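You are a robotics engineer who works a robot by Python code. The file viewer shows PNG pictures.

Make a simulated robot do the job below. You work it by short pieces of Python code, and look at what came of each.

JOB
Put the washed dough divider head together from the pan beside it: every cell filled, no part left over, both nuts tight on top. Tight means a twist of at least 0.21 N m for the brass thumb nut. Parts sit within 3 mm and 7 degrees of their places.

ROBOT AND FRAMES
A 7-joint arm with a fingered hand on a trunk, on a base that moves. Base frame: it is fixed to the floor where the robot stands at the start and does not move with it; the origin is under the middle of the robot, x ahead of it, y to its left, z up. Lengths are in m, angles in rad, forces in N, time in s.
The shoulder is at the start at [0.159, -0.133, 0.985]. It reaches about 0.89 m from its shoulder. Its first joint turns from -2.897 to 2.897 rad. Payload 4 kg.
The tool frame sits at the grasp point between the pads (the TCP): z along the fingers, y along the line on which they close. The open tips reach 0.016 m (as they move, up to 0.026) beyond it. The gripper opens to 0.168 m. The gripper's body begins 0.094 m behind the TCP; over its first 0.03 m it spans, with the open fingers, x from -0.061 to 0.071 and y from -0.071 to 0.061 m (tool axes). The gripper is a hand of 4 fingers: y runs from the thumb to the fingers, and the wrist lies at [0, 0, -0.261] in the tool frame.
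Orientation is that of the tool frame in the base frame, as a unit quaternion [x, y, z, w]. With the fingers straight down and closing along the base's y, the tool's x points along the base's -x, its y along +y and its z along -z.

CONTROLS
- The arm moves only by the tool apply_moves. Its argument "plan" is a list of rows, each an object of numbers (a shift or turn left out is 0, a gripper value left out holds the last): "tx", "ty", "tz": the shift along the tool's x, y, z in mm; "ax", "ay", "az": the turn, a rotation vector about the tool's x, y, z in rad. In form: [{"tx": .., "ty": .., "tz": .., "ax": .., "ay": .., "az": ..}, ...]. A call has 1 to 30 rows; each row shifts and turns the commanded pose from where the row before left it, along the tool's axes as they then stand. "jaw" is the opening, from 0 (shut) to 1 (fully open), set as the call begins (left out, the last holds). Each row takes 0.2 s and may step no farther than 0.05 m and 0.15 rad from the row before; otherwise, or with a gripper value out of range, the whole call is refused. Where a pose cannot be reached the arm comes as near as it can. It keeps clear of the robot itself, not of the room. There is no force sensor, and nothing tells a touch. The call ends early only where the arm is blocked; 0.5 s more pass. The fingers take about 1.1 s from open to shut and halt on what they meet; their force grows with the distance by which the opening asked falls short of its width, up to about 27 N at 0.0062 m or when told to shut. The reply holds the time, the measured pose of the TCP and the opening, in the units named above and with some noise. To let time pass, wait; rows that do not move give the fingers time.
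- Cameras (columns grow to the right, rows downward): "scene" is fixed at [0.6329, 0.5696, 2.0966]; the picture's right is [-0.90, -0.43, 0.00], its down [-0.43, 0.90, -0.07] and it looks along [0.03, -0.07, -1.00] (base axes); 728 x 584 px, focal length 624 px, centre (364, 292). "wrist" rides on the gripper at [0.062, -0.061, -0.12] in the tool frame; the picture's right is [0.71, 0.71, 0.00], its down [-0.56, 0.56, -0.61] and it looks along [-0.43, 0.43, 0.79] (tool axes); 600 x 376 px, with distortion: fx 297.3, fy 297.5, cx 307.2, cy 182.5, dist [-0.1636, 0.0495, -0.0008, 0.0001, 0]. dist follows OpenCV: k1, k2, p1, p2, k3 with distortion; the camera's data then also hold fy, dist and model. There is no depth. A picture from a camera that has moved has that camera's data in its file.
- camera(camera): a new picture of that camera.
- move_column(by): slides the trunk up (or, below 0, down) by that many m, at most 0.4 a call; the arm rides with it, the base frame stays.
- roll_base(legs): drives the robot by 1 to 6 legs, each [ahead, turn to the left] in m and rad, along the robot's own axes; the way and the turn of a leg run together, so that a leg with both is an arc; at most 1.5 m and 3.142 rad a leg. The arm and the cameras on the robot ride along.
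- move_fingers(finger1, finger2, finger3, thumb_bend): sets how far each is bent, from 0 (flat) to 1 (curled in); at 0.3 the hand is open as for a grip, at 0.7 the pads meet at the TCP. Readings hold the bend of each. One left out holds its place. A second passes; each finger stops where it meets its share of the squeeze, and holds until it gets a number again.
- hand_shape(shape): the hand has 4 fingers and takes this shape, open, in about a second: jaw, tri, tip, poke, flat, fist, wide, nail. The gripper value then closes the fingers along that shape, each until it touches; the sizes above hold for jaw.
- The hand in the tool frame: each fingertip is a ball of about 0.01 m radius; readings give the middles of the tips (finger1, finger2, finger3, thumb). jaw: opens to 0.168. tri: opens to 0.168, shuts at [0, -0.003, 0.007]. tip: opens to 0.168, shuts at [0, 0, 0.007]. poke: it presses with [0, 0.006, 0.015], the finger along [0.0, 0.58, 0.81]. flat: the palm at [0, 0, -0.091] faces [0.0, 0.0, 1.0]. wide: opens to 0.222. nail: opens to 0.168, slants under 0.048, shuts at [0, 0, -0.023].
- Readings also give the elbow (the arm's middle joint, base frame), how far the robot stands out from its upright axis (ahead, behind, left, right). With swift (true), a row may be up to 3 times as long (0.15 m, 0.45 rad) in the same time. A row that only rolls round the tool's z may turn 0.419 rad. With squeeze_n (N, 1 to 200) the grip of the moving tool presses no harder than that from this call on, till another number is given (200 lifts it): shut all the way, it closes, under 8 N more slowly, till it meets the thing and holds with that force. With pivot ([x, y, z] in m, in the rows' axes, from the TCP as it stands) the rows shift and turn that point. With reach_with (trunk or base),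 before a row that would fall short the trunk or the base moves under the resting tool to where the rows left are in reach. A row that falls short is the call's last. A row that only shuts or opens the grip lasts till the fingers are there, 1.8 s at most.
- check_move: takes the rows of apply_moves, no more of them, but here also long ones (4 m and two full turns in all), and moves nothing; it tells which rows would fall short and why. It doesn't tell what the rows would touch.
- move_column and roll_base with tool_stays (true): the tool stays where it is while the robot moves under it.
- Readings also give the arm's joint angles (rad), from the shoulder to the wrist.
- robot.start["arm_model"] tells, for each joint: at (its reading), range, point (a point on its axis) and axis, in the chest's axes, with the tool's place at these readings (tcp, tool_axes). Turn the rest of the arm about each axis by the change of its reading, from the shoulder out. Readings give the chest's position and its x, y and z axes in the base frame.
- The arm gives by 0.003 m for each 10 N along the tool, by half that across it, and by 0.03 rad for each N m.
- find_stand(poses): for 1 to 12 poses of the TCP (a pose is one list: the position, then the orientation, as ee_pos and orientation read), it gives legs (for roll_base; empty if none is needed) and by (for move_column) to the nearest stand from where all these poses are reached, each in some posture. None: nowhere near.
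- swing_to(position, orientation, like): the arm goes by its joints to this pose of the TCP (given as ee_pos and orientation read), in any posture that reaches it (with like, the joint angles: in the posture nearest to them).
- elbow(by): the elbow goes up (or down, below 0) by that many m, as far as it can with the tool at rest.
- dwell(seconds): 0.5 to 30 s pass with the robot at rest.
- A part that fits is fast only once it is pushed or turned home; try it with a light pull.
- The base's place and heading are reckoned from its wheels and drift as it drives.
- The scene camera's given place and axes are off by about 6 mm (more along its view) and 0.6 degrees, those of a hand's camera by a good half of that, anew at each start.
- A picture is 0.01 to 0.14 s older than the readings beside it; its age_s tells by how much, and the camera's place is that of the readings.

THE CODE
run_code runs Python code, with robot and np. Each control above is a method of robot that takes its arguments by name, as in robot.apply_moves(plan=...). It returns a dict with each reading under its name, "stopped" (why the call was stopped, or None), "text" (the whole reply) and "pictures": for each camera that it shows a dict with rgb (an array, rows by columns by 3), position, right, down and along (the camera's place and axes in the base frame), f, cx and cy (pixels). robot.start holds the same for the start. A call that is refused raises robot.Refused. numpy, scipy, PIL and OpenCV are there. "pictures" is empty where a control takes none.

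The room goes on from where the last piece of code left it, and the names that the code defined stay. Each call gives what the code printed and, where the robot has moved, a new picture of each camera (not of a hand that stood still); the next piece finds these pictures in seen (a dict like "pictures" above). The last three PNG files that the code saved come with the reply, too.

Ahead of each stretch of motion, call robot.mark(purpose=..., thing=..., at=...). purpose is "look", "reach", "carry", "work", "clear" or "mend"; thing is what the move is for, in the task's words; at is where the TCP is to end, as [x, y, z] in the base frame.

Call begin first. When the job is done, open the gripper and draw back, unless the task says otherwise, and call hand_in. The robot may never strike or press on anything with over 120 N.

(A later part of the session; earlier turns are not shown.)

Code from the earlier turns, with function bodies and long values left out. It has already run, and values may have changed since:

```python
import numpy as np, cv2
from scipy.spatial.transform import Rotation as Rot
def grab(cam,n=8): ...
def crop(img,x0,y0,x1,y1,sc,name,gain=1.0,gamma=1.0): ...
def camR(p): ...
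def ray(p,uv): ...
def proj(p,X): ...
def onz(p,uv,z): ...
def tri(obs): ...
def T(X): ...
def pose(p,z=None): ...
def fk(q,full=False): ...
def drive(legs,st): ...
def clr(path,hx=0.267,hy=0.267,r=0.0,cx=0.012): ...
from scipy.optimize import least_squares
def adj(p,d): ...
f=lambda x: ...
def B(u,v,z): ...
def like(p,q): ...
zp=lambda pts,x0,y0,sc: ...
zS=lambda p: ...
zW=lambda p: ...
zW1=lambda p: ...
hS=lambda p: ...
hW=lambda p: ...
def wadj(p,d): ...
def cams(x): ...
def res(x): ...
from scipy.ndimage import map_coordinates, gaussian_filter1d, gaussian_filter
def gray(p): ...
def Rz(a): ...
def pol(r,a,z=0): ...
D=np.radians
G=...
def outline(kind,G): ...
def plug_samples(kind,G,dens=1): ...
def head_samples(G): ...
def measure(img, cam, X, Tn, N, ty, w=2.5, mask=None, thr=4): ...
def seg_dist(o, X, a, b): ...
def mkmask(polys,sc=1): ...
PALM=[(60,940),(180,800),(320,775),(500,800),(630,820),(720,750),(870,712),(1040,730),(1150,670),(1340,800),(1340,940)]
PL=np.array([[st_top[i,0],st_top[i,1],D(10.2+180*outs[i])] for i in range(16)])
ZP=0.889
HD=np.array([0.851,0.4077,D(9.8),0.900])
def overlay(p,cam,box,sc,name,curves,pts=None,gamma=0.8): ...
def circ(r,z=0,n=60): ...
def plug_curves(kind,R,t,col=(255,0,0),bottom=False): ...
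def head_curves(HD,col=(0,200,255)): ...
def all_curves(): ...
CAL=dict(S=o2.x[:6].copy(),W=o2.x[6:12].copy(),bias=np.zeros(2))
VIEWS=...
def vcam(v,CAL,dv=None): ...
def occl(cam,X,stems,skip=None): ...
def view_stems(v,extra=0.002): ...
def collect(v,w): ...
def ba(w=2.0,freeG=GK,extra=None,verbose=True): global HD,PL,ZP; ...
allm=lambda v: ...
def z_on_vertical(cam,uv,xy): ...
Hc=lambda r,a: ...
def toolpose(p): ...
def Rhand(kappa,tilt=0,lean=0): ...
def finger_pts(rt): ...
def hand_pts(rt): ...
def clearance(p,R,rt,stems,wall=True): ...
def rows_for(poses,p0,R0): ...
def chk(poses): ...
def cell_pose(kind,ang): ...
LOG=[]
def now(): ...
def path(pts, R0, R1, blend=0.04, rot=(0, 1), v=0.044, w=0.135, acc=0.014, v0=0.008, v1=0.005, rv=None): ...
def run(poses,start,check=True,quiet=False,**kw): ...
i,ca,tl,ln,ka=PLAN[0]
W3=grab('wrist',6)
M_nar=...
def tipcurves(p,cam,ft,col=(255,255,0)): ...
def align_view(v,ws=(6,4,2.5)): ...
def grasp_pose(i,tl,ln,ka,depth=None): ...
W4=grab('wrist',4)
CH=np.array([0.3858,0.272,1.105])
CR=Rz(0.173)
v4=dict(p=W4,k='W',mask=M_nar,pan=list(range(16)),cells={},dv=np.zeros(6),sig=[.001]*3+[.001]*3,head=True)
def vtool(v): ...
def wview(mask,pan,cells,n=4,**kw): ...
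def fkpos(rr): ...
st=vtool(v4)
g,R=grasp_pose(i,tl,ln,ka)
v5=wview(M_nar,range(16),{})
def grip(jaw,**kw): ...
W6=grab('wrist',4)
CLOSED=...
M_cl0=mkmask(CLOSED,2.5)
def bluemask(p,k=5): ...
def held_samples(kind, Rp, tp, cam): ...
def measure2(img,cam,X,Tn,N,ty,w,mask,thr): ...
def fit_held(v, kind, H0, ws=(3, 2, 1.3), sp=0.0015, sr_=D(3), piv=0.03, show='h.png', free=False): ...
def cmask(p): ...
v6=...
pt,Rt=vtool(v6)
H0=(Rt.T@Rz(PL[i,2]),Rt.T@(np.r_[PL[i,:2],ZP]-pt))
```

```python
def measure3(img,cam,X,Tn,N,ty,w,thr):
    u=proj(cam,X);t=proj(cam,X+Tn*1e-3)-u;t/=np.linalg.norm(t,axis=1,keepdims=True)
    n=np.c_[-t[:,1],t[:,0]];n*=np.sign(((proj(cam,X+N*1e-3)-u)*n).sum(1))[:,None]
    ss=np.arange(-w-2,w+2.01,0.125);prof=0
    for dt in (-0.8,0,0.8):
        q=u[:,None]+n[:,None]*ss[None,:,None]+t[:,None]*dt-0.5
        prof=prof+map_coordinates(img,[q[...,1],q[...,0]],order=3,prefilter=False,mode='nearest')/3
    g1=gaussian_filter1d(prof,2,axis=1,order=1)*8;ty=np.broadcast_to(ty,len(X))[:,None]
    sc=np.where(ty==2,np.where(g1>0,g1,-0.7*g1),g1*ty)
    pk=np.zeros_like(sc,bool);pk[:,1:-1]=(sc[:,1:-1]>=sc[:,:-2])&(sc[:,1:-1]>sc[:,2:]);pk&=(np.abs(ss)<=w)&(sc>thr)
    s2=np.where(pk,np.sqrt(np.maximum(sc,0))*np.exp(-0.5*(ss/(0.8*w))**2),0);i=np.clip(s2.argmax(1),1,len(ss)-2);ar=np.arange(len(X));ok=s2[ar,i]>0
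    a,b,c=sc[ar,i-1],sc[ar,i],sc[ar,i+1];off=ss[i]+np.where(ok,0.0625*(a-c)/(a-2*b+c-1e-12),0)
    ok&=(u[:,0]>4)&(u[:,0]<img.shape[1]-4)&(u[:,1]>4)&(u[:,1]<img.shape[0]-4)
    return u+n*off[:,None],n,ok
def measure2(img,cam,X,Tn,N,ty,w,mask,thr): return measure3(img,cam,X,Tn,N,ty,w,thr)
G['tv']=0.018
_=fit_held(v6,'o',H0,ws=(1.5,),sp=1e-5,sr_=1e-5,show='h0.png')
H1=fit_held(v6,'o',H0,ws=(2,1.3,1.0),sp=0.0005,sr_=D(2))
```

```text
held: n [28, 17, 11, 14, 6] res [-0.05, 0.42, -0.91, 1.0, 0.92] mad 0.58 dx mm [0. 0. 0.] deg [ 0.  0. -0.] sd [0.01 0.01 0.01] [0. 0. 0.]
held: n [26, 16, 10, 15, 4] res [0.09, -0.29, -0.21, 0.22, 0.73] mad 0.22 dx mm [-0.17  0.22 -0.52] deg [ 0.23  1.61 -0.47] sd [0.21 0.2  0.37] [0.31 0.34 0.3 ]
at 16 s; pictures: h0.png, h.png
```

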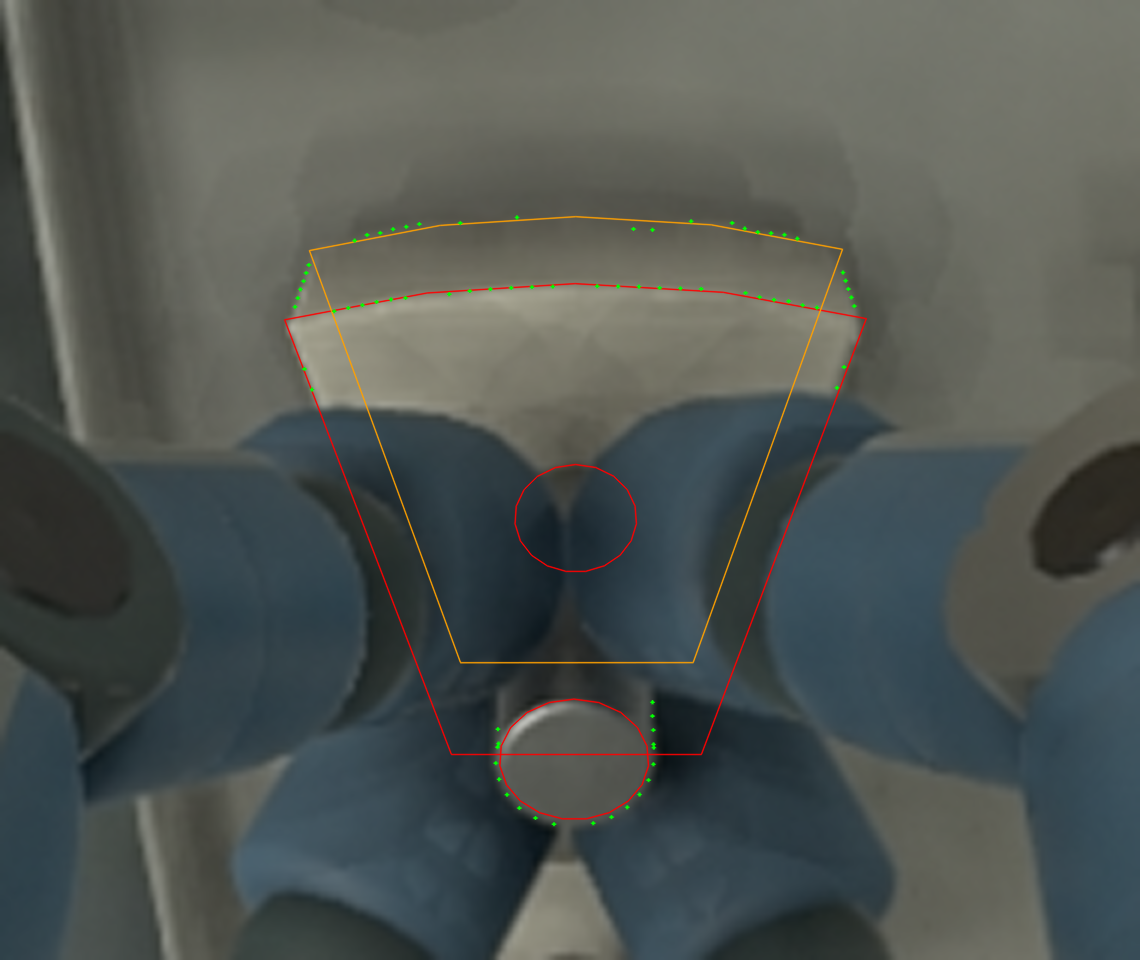

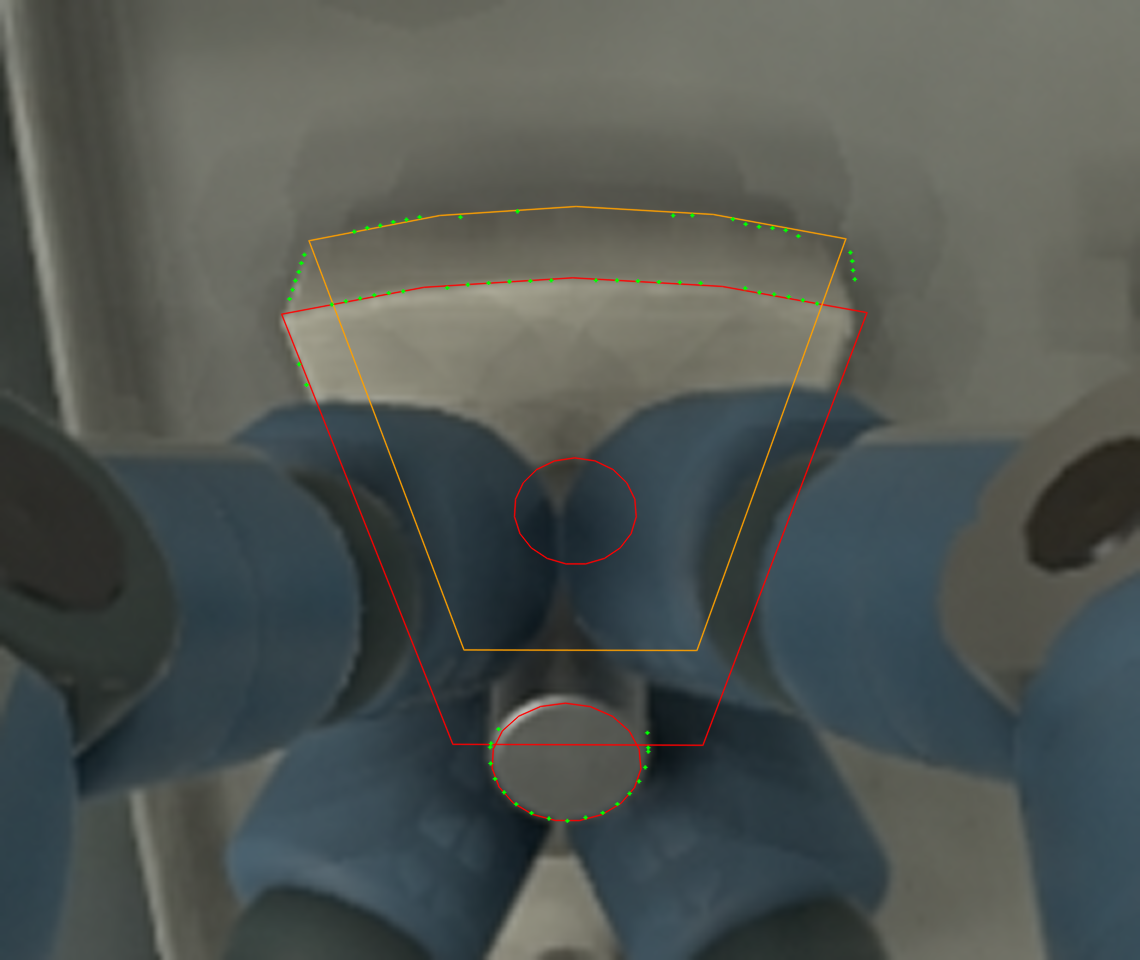

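```python
G['sr']=0.0063;G['go']=0.0026;G['gi']=0.0026;G['tv']=0.019;G['th']=0.024
_hs=held_samples
def held_samples(kind,Rp,tp,cam):
    P,Tn,N,ty,grp=_hs(kind,Rp,tp,cam);ty=np.where(grp>=1,1,ty);return P,Tn,N,ty,grp
H1=fit_held(v6,'o',H0,ws=(2,1.3,1.0),sp=0.0005,sr_=D(2))
ZSEAT=0.8935
def place_pose(H,c,ztop):
    R=Rz(c[2])@H[0].T;return np.r_[c[:2],ztop]-R@H[1],R
pan=[j for j in range(16) if j!=3];cells={}
c=cell_pose('o',ca);ZPRE=0.934
p1,R1=place_pose(H0,c,ZPRE);st=vtool(v6)
up=st[0]+[0,0,0.115];ov=np.r_[p1[:2],up[2]]
ps=path([st[0],up,ov,p1],st[1],R1,blend=[0.05,0.04],rot=(0.2,0.85),v0=0.005,v1=0.003,acc=0.012)
robot.mark(purpose='carry',thing='outer plug',at=place_pose(H0,c,ZSEAT)[0].round(4).tolist())
r=run(ps,st)
v7=wview(None,pan,cells);v7['mask']=cmask(v7['p'])
crop(v7['p']['rgb'],0,0,600,376,2.5,'w.png',gamma=0.8)
```

```text
held: n [28, 15, 10, 15, 3] res [0.08, -0.25, -0.49, 0.18, 0.24] mad 0.23 dx mm [-0.    0.07 -0.31] deg [ 0.24  0.36 -0.44] sd [0.19 0.19 0.35] [0.3  0.35 0.3 ]
rows 14 t 18.7 stopped None err mm [ 0.19  0.84 -1.49] deg [ 0.33 -0.07  0.27] w 0.0062 q [0.349, -0.574, -0.311, 2.492, -0.009, 0.955, -1.335] chest z 1.105 {"joints allow a turn about the tool's z of": [4.887, -1.745]}
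at 19 s; pictures: scene, wrist, h.png, w.png
```

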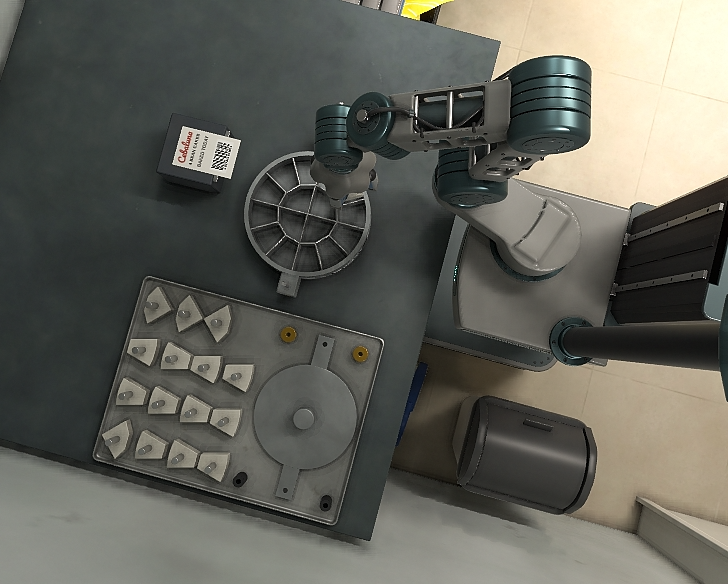

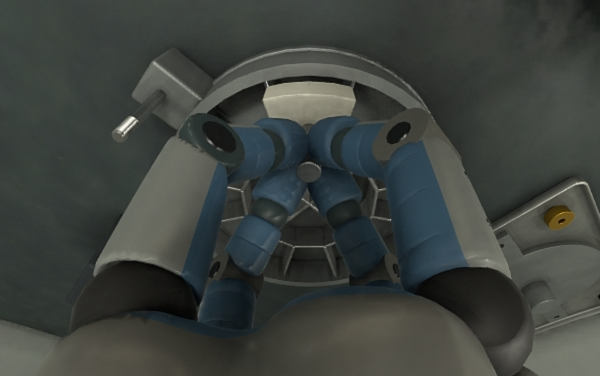

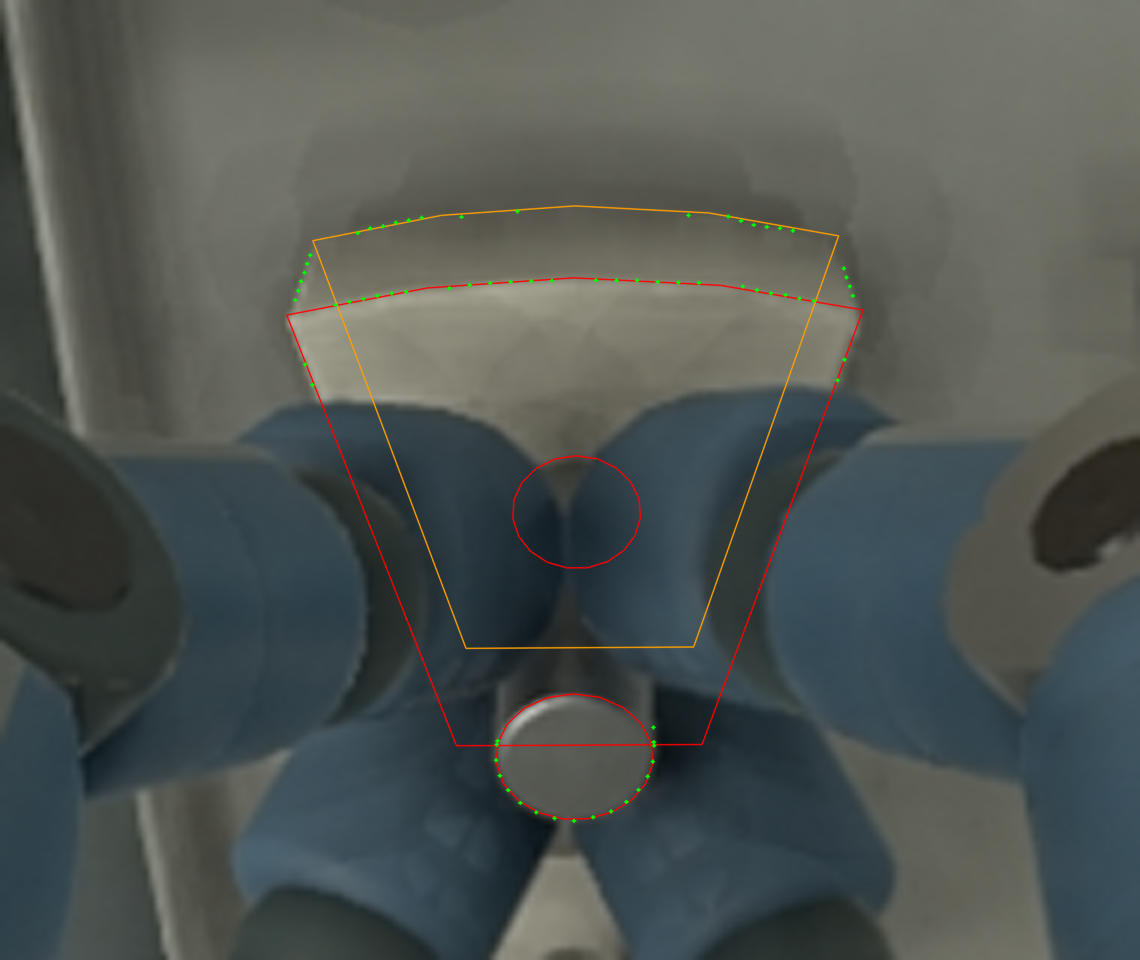

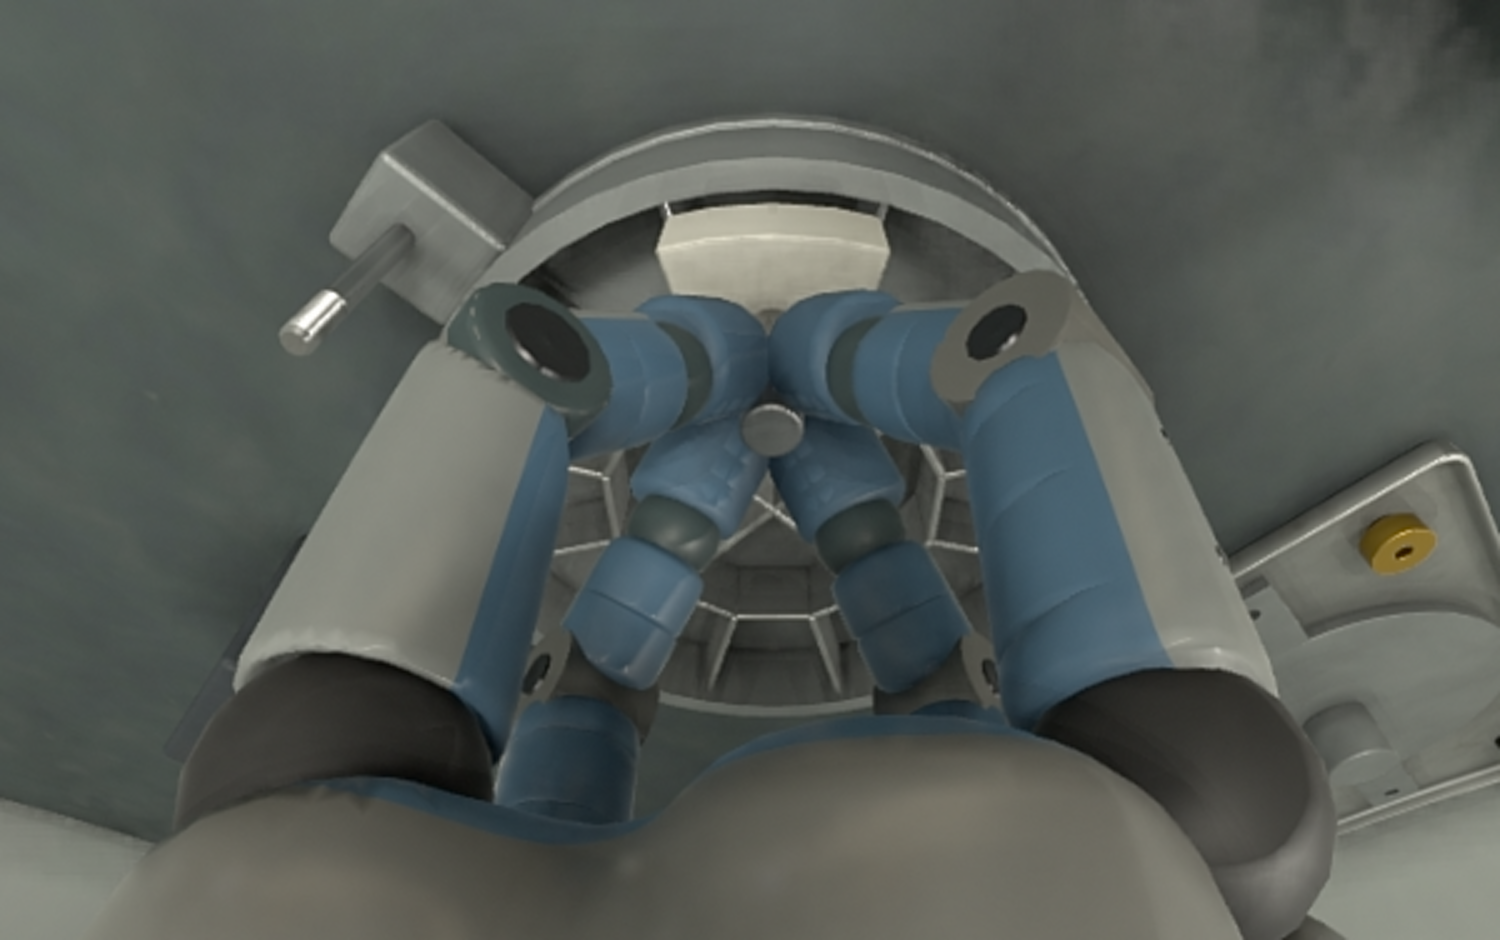

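```python
import inspect
def fit_held(v,kind,H0,ws=(2,1.3,1.0),sp=0.0005,sa=0.002,sr_=D(2),piv=0.030,show='h.png',scan=True):
    cam=vcam(v,CAL,np.zeros(6));pt,Rt=toolpose(v['p']);img=v.setdefault('g',gray(v['p']));bm=bluemask(v['p'],4)|M_cl0
    c=H0[1]+H0[0]@[0,0,piv]
    def H(x): Q=H0[0]@Rot.from_rotvec(x[3:6]).as_matrix()@H0[0].T; return Q@H0[0],c+Q@(H0[1]-c)+H0[0]@x[:3]   # x in the plug's axes
    def Wd(x): Rh,th_=H(x); return Rt@Rh,pt+Rt@th_
    def solve(x,ws):
        for w in ws:
            Rp,tp=Wd(x);P,Tn,N,ty,grp=held_samples(kind,Rp,tp,cam);X=P@Rp.T+tp
            m,n,ok=measure3(img,cam,X,Tn@Rp.T,N@Rp.T,ty,w,2.0)
            u=np.clip(proj(cam,X).astype(int),0,[599,375])
            vis=((bm[u[:,1],u[:,0]]==0)&(grp<3))|((grp==3)&(M_cl0[u[:,1],u[:,0]]==0));ok&=vis
            sg=np.array([0.25,0.6,0.4,0.35,0.35])[grp.astype(int)][ok];P,m,n,gk=P[ok],m[ok],n[ok],grp[ok]
            def f(x,raw=False):
                Rp,tp=Wd(x);e=((proj(cam,P@Rp.T+tp)-m)*n).sum(1)
                if raw: return e
                e=e/sg;return np.r_[np.sign(e)*np.sqrt(np.log1p(e*e))*0.6,x[:2]/sp,x[2]/sa,x[3:]/sr_]
            o_=least_squares(f,x,x_scale=[1e-3]*3+[0.02]*3);x=o_.x
        e=f(x,True);score=np.exp(-0.5*(e/0.5)**2).sum()-0.5*(np.r_[x[:2]/sp,x[2]/sa,x[3:]/sr_]**2).sum()
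        return score,x,e,gk,m,o_,int(vis.sum())
    starts=[np.zeros(6)]+([np.r_[0,0,dz,0,0,0] for dz in (-0.0015,-0.003,-0.0045)] if scan is True else list(scan or []))
    score,x,e,gk,m,o_,nv=max([solve(x_,ws) for x_ in starts],key=lambda t:t[0])
    sd=np.sqrt(np.diag(np.linalg.inv(o_.jac.T@o_.jac)))
    print('held: score %.0f/%d'%(score,nv),'n',[int((gk==k).sum()) for k in range(4)],'res',[round(float(np.median(e[gk==k])),2) if (gk==k).any() else None for k in range(4)],'mad %.2f'%np.median(np.abs(e)),'dx mm',(x[:3]*1e3).round(2),'deg',np.degrees(x[3:]).round(2),'sd',(sd[:3]*1e3).round(2),np.degrees(sd[3:]).round(2))
    v['hq']=(score,nv,x)
    if show:
        Rp,tp=Wd(x);V=outline(kind,G);u=proj(cam,np.r_[V,V-[0,0,0.02],[[0,0,0.04]]]@Rp.T+tp);cx_,cy_=(u.min(0)+u.max(0))/2
        x0=int(np.clip(cx_-85,0,430));y0=int(np.clip(cy_-70,0,236))
        overlay(v['p'],cam,(x0,y0,x0+170,y0+140),5,show,plug_curves(kind,Rp,tp)+[((np.r_[V,V[:1]]-[0,0,G['tv']])@Rp.T+tp,(255,160,0))],m)
    return H(x)
H2=fit_held(v7,'o',H0)
def heldmask(v,kind,H):
    cam=vcam(v,CAL,np.zeros(6));pt,Rt=toolpose(v['p']);V=outline(kind,G);X=np.r_[V,V-[0,0,G['th']],circ(0.007,G['sl'],8)]@(Rt@H[0]).T+pt+Rt@H[1]
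    m=np.zeros((376,600),np.uint8);cv2.fillConvexPoly(m,cv2.convexHull(proj(cam,X).astype(np.int32)),1);return cv2.dilate(m,np.ones((6,6),np.uint8))
v7['mask']=cmask(v7['p'])|heldmask(v7,'o',H2)
print(align_view(v7,(5,3,2,1.5)))
overlay(v7['p'],vcam(v7,CAL),(90,30,480,300),4,'w.png',head_curves(HD),allm(v7))
```

```text
held: score 64/82 n [31, 24, 10, 11] res [-0.01, 0.08, -0.63, 0.01] mad 0.11 dx mm [ 0.02  0.02 -2.95] deg [-0.45 -1.32 -0.29] sd [0.27 0.12 0.44] [0.3  0.34 0.28]
[-0.0004 -0.0014  0.0007  0.0003 -0.003  -0.0015]
at 19 s; pictures: h.png, w.png
```

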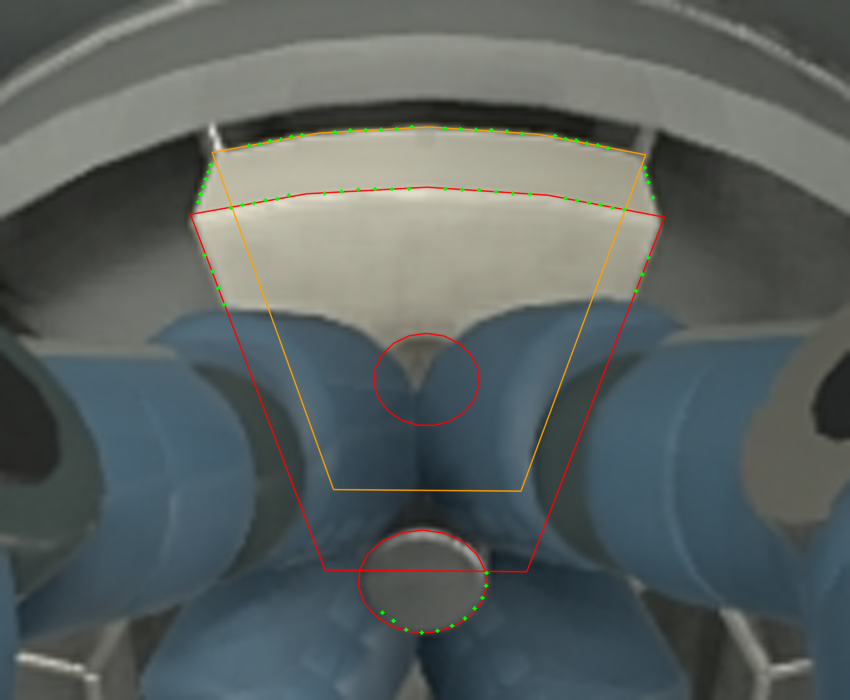

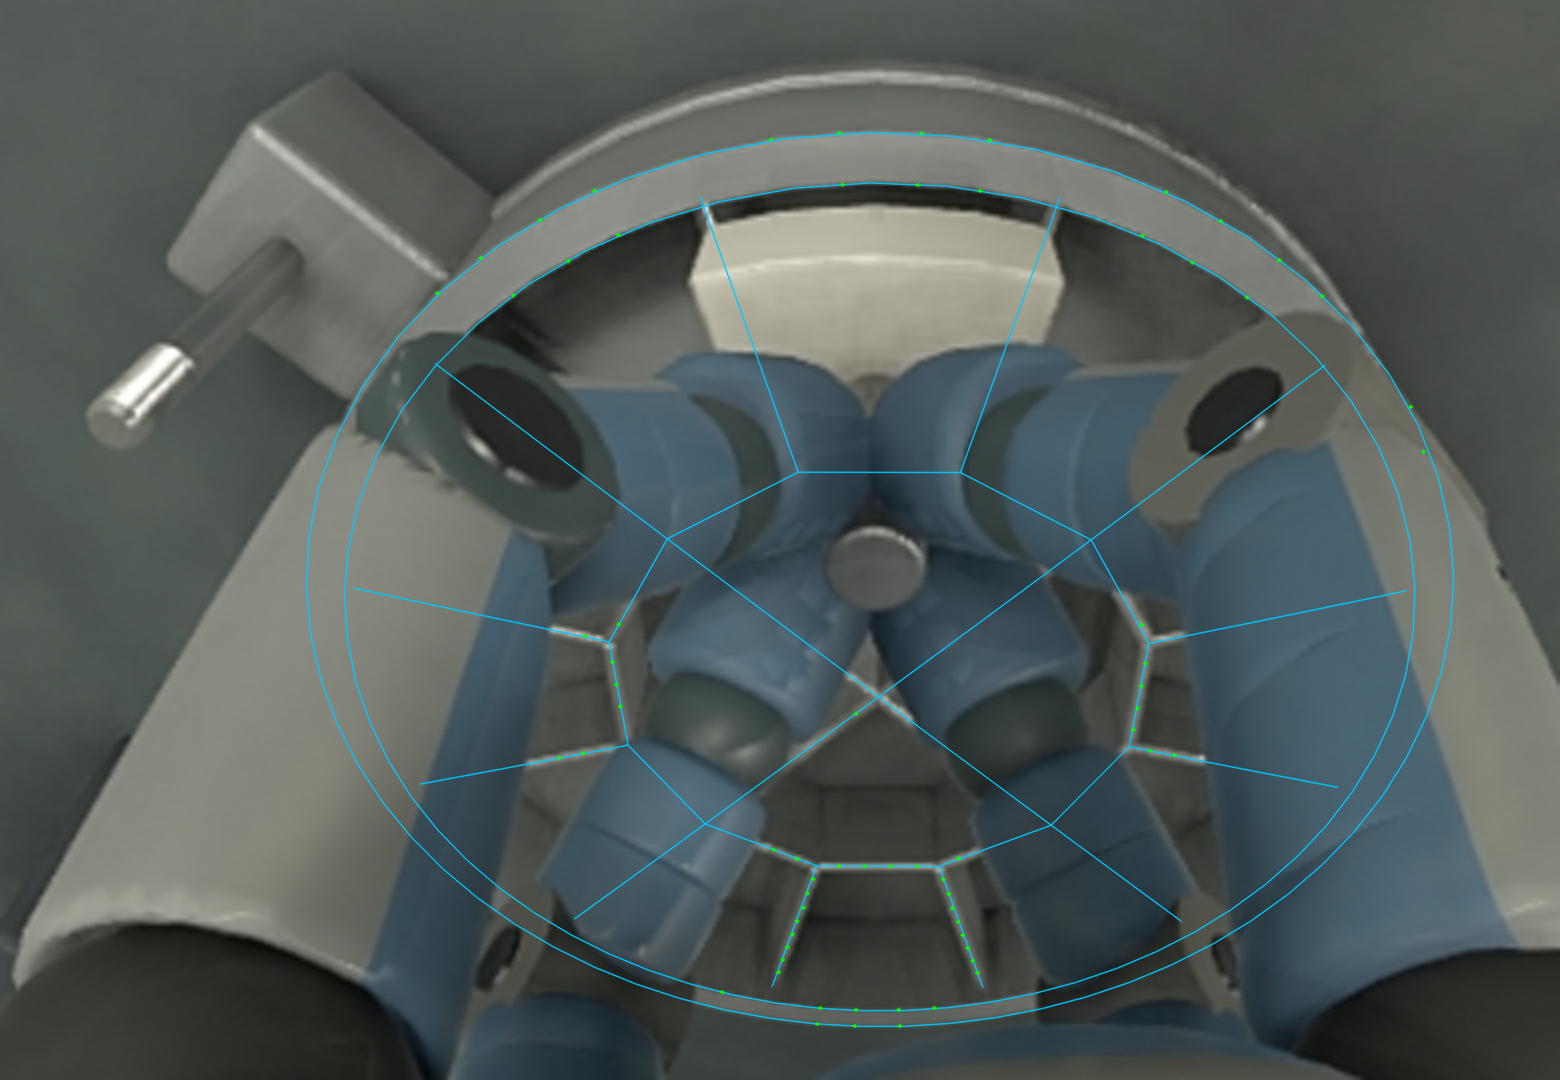

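```python
for x in VIEWS[2:]: x['sig']=[.001]*3+[.0015]*3
VIEWS+= [v5,v7]
GK2=['Ap','Ro','Rin','Rout','zr','go','gi']
ba(1.5,GK2);G['go']=G['gi']=0.0026
print([x['dv'] for x in VIEWS[1:]])
v8=wview(None,pan,cells);print(np.abs(v8['p']['rgb']-v7['p']['rgb'])[70:190,260:360].mean(),np.abs(v8['p']['rgb']-v7['p']['rgb'])[20:60,260:360].mean())
H2=fit_held(v8,'o',H0,show=None)
def held_world(v,H): pt,Rt=vtool(v); return Rt@H[0],pt+Rt@H[1]
def cell_err(v,H,c,kind):
    Rp,tp=held_world(v,H);bot=tp-Rp[:,2]*G['th'];e=Rz(c[2]).T@(bot-np.r_[c[:2],0]);a=Rot.from_matrix(Rz(c[2]).T@Rp).as_rotvec()
    print('bottom off (out,side) mm',(e[:2]*1e3).round(2),'top z %.4f'%tp[2],'turn deg',np.degrees(a).round(2));return e,a
c=cell_pose('o',ca);cell_err(v7,H2,c,'o')
```

```text
fit [(816, 0.113), (416, 0.128), (441, 0.125), (297, 0.184), (211, 0.136), (196, 0.131), (69, 0.23)]
{'S': array([ 0.0118,  0.0005, -0.0107,  0.0065, -0.0044, -0.0013]), 'W': array([-0.0013, -0.0007,  0.0004,  0.0039, -0.0033, -0.0084]), 'bias': array([0.0078, 0.1   ])} 
 sdW [0.0012 0.0019 0.002  0.0008 0.0017 0.0022]
HD [0.8513 0.4075 0.1791 0.8964] [0.0009 0.0009 0.0027 0.0027] ZP 0.8838 {'Ap': 0.0569, 'go': 0.0023, 'gi': 0.0025, 'Ro': 0.1122, 'rso': 0.0877, 'rsi': 0.0344, 'th': 0.024, 'sl': 0.04, 'sr': 0.0063, 'Rin': 0.1136, 'Rout': 0.1216, 'zr': 0.005, 'tv': 0.019}
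[array([ 0.0019, -0.0005,  0.0004, -0.0002, -0.0001,  0.0005]), array([-0.0002,  0.001 , -0.0006, -0.0004,  0.0005,  0.0021]), array([ 0.0005,  0.0007, -0.001 , -0.0007,  0.0005,  0.0003]), array([-0.0005, -0.001 , -0.0002,  0.0014, -0.0007, -0.0021]), array([ 0.    , -0.0003, -0.0002,  0.0009, -0.0008,  0.    ]), array([-0.0004, -0.0005,  0.0005,  0.    , -0.0006, -0.0001])]
2.973354 2.570229
held: score 64/82 n [31, 24, 12, 15] res [0.07, 0.01, -0.57, -0.14] mad 0.15 dx mm [ 0.68  0.32 -4.14] deg [ 0.62 -1.72 -0.72] sd [0.3  0.13 0.52] [0.3  0.36 0.28]
bottom off (out,side) mm [0.95 0.72] top z 0.9289 turn deg [ 0.52 -1.39 -0.52]
at 19 s; pictures: none, as the robot has not moved
```

```python
v9=wview(None,pan,cells)
for x in (v7,v8,v9): fit_held(x,'o',H0,show=None); print(toolpose(x['p'])[0],x['p']['age_s'])
im=np.hstack([np.asarray(x['rgb'][70:195,255:365]) for x in (W6,v7['p'],v8['p'],v9['p'])]);crop(im,0,0,440,125,3.5,'w.png',gamma=0.8)
```

```text
held: score 64/82 n [31, 24, 12, 15] res [0.07, 0.01, -0.58, -0.13] mad 0.14 dx mm [ 0.68  0.32 -4.13] deg [ 0.65 -1.73 -0.74] sd [0.3  0.13 0.52] [0.3  0.36 0.28]
[0.8028 0.337  0.9687] 0.086
held: score 64/82 n [31, 24, 12, 15] res [0.07, 0.01, -0.57, -0.14] mad 0.15 dx mm [ 0.68  0.32 -4.14] deg [ 0.62 -1.72 -0.72] sd [0.3  0.13 0.52] [0.3  0.36 0.28]
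[0.8028 0.337  0.9687] 0.086
held: score 64/82 n [31, 24, 12, 15] res [0.07, 0.01, -0.56, -0.13] mad 0.15 dx mm [ 0.68  0.32 -4.15] deg [ 0.63 -1.72 -0.73] sd [0.3  0.13 0.52] [0.3  0.36 0.28]
[0.8028 0.337  0.9687] 0.086
at 19 s; pictures: w.png
```

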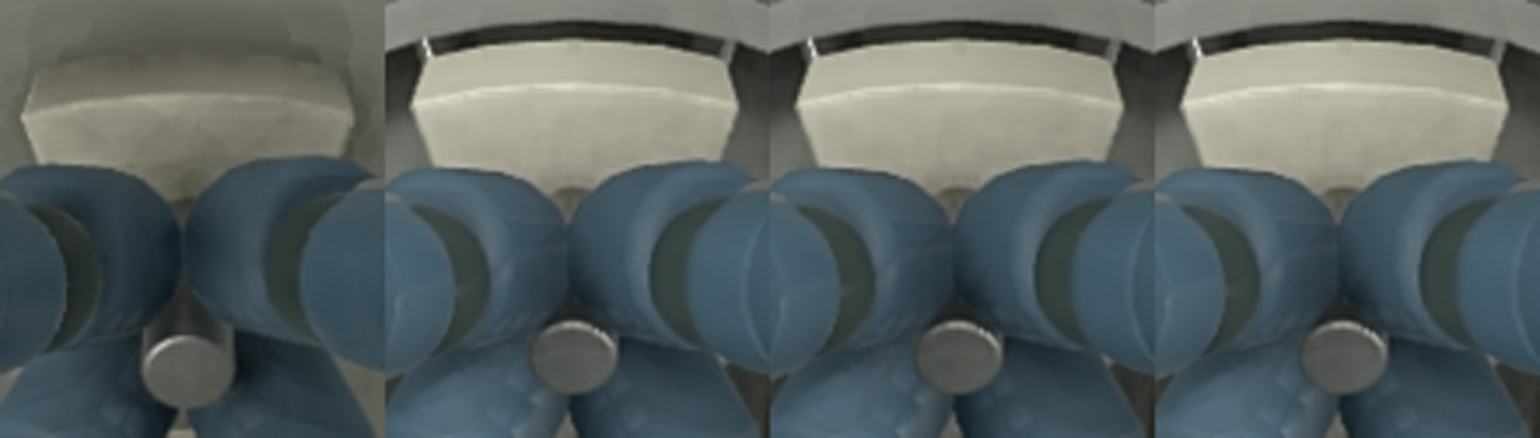

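```python
align_view(v6,(3,2,1.5));pt,Rt=vtool(v6);H0=(Rt.T@Rz(PL[i,2]),Rt.T@(np.r_[PL[i,:2],ZP]-pt));print('H0',H0[1],LOG[3]['fingertips'],LOG[-1]['fingertips'])
fit_held(v6,'o',H0,show=None,scan=False)
H2=fit_held(v7,'o',H0,show=None);cell_err(v7,H2,c,'o')
st=vtool(v7)
p1,R1=place_pose(H2,c,0.9275);p2,_=place_pose(H2,c,0.897)
ps=path([st[0],p1,p2],st[1],R1,blend=0.002,rot=(0,0.1),v=0.010,acc=0.006,v0=0.002,v1=0.003)
print([((p-st[0])*1e3).round(1) for p,_ in ps])
r=run(ps,st)
v10=wview(None,pan,cells);H3=fit_held(v10,'o',H2,scan=[np.r_[0,0,0.002,0,0,0],np.r_[0,0,0.004,0,0,0]]);v10['mask']=cmask(v10['p'])|heldmask(v10,'o',H3)
print(align_view(v10,(5,3,2,1.5)));cell_err(v10,H3,c,'o')
overlay(v10['p'],vcam(v10,CAL),(90,30,480,300),4,'w.png',head_curves(HD),allm(v10))
```

```text
H0 [ 0.0011 -0.0019  0.0359] [[0.0148, -0.0001, 0.0077], [0.0007, 0.0147, 0.0069], [-0.0123, 0.0001, 0.0067], [0.0, -0.0124, 0.0073]] [[0.0133, -0.0001, 0.0058], [0.0007, 0.0147, 0.0069], [-0.0123, 0.0001, 0.0067], [0.0, -0.0124, 0.0073]]
held: score 56/79 n [28, 15, 10, 15] res [0.05, -0.18, -0.65, 0.09] mad 0.20 dx mm [ 0.02 -0.16  0.6 ] deg [-0.08 -0.18  0.27] sd [0.31 0.09 0.46] [0.26 0.4  0.29]
held: score 64/82 n [31, 24, 10, 10] res [-0.02, 0.11, -0.65, 0.02] mad 0.12 dx mm [-0.13 -0.11 -3.03] deg [-0.47 -1.27 -0.44] sd [0.27 0.13 0.44] [0.3  0.34 0.28]
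bottom off (out,side) mm [1.25 0.11] top z 0.9303 turn deg [-0.62 -0.91 -0.1 ]
[array([-0.5,  0.6, -3.8]), array([ -0.5,   0.7, -11.7]), array([ -0.5,   0.7, -20.2]), array([ -0.5,   0.7, -28.5]), array([ -0.5,   0.7, -33.3])]
rows 5 t 20.1 stopped None err mm [ 1.35 -1.28 -0.74] deg [-0.38 -0.12 -0.18] w 0.0063 q [0.454, -0.764, -0.195, 2.531, 0.007, 0.784, -1.264] chest z 1.1049 {"joints allow a turn about the tool's z of": [4.189, -1.745]}
held: score 34/82 n [7, 24, 0, 12] res [-0.04, -0.11, None, -0.04] mad 0.27 dx mm [-0.02 -0.07 -0.31] deg [ 0.12 -1.08 -0.07] sd [0.41 0.13 0.52] [0.41 0.41 0.71]
[-0.0006  0.001  -0.0002 -0.0012  0.0014  0.0024]
bottom off (out,side) mm [1.44 0.85] top z 0.8957 turn deg [ 0.41 -1.42 -0.12]
at 20 s; pictures: scene, wrist, h.png, w.png
```

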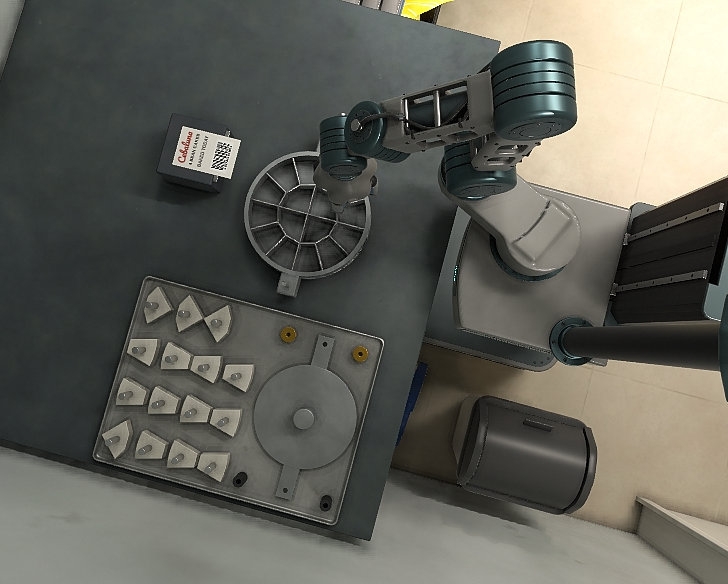

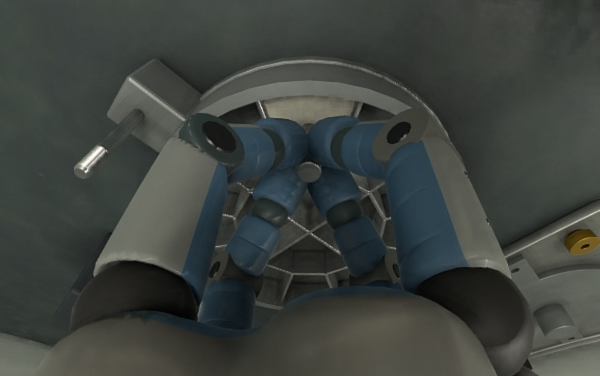

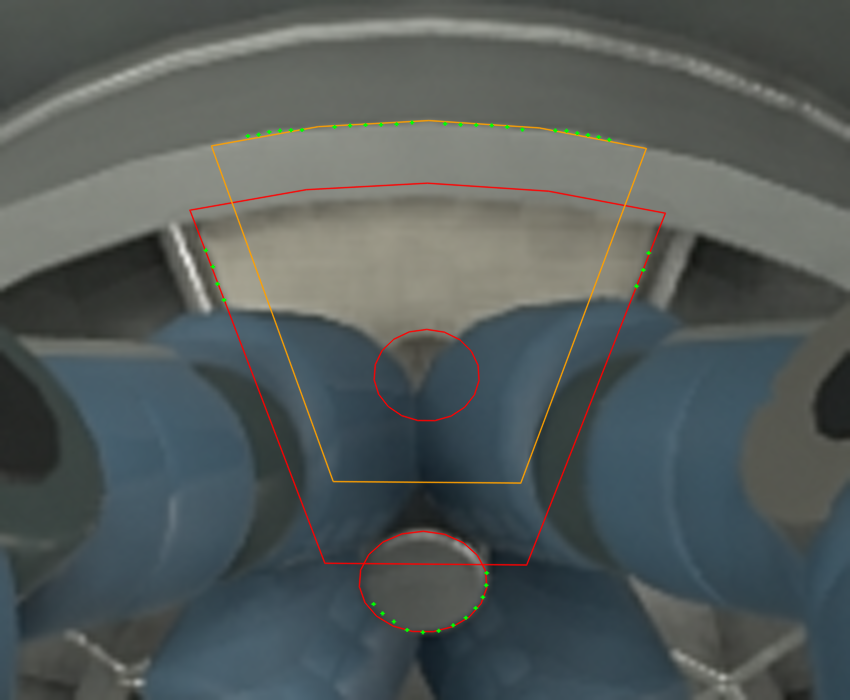

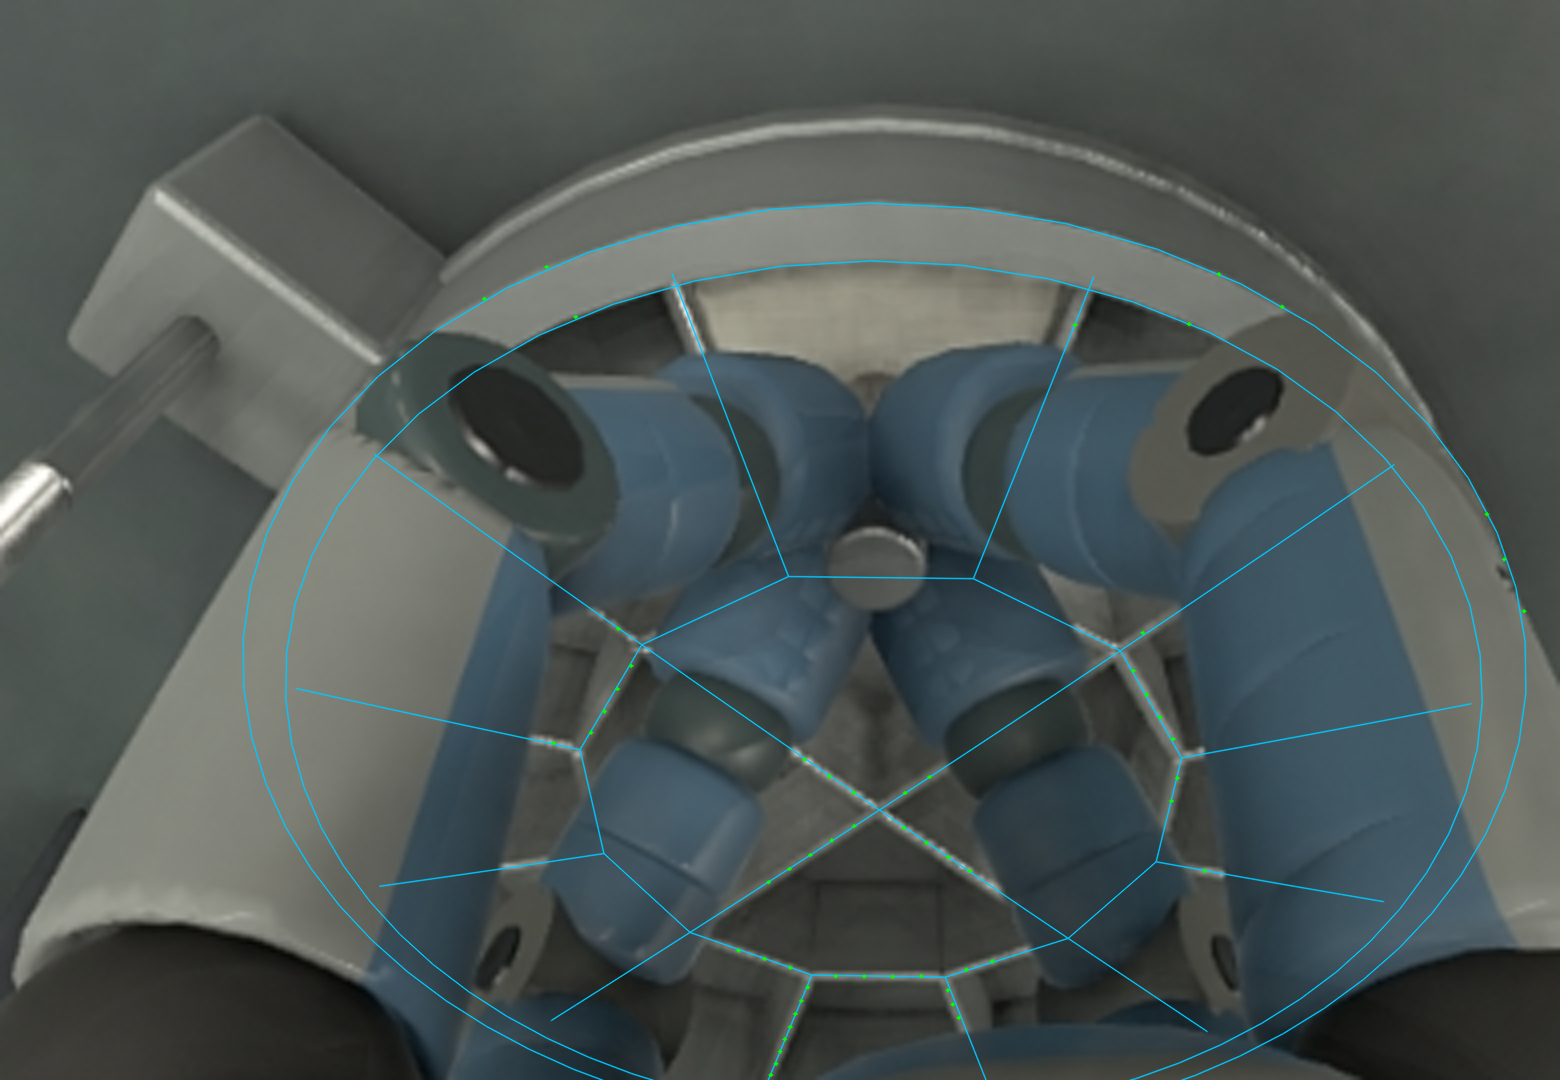

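```python
cam=vcam(v10,CAL)
print('floor',z_on_vertical(cam,(90+880/4,30+883/4),HD[:2]-0.0559*np.array([np.cos(c[2]),np.sin(c[2])])))
cam7=vcam(v7,CAL);print('floor',z_on_vertical(cam7,(90+880/4,30+788/4),HD[:2]-0.0559*np.array([np.cos(c[2]),np.sin(c[2])])))
print('lug top corner',tri([(cam,(90+158/4,30+188/4)),(cam7,(90+256/4,30+124/4)),(vcam(VIEWS[2],CAL),hW((329,190))),(vcam(VIEWS[1],CAL),hW((135,450)))]))
print('lug bottom corner',tri([(cam,(90+260/4,30+113/4)),(cam7,(90+333/4,30+70/4)),(vcam(VIEWS[2],CAL),hW((353,166))),(vcam(VIEWS[1],CAL),hW((172,408)))]))
crop(W3['rgb'],490,60,600,170,10,'w.png',gamma=0.8)
crop(v5['p']['rgb'],380,60,600,260,6,'w2.png',gamma=0.8)
```

```text
floor 0.8702066299778181
floor 0.8706090084731437
lug top corner (array([0.8618, 0.2471, 0.9002]), [array([0. , 0.2]), array([0.5, 0.1]), array([-0.2, -0.3]), array([-0. ,  0.1])])
lug bottom corner (array([0.8648, 0.2463, 0.8607]), [array([0.7, 0.3]), array([0.2, 0.4]), array([ 0.1, -0.4]), array([-0.4, -0. ])])
at 20 s; pictures: w.png, w2.png
```

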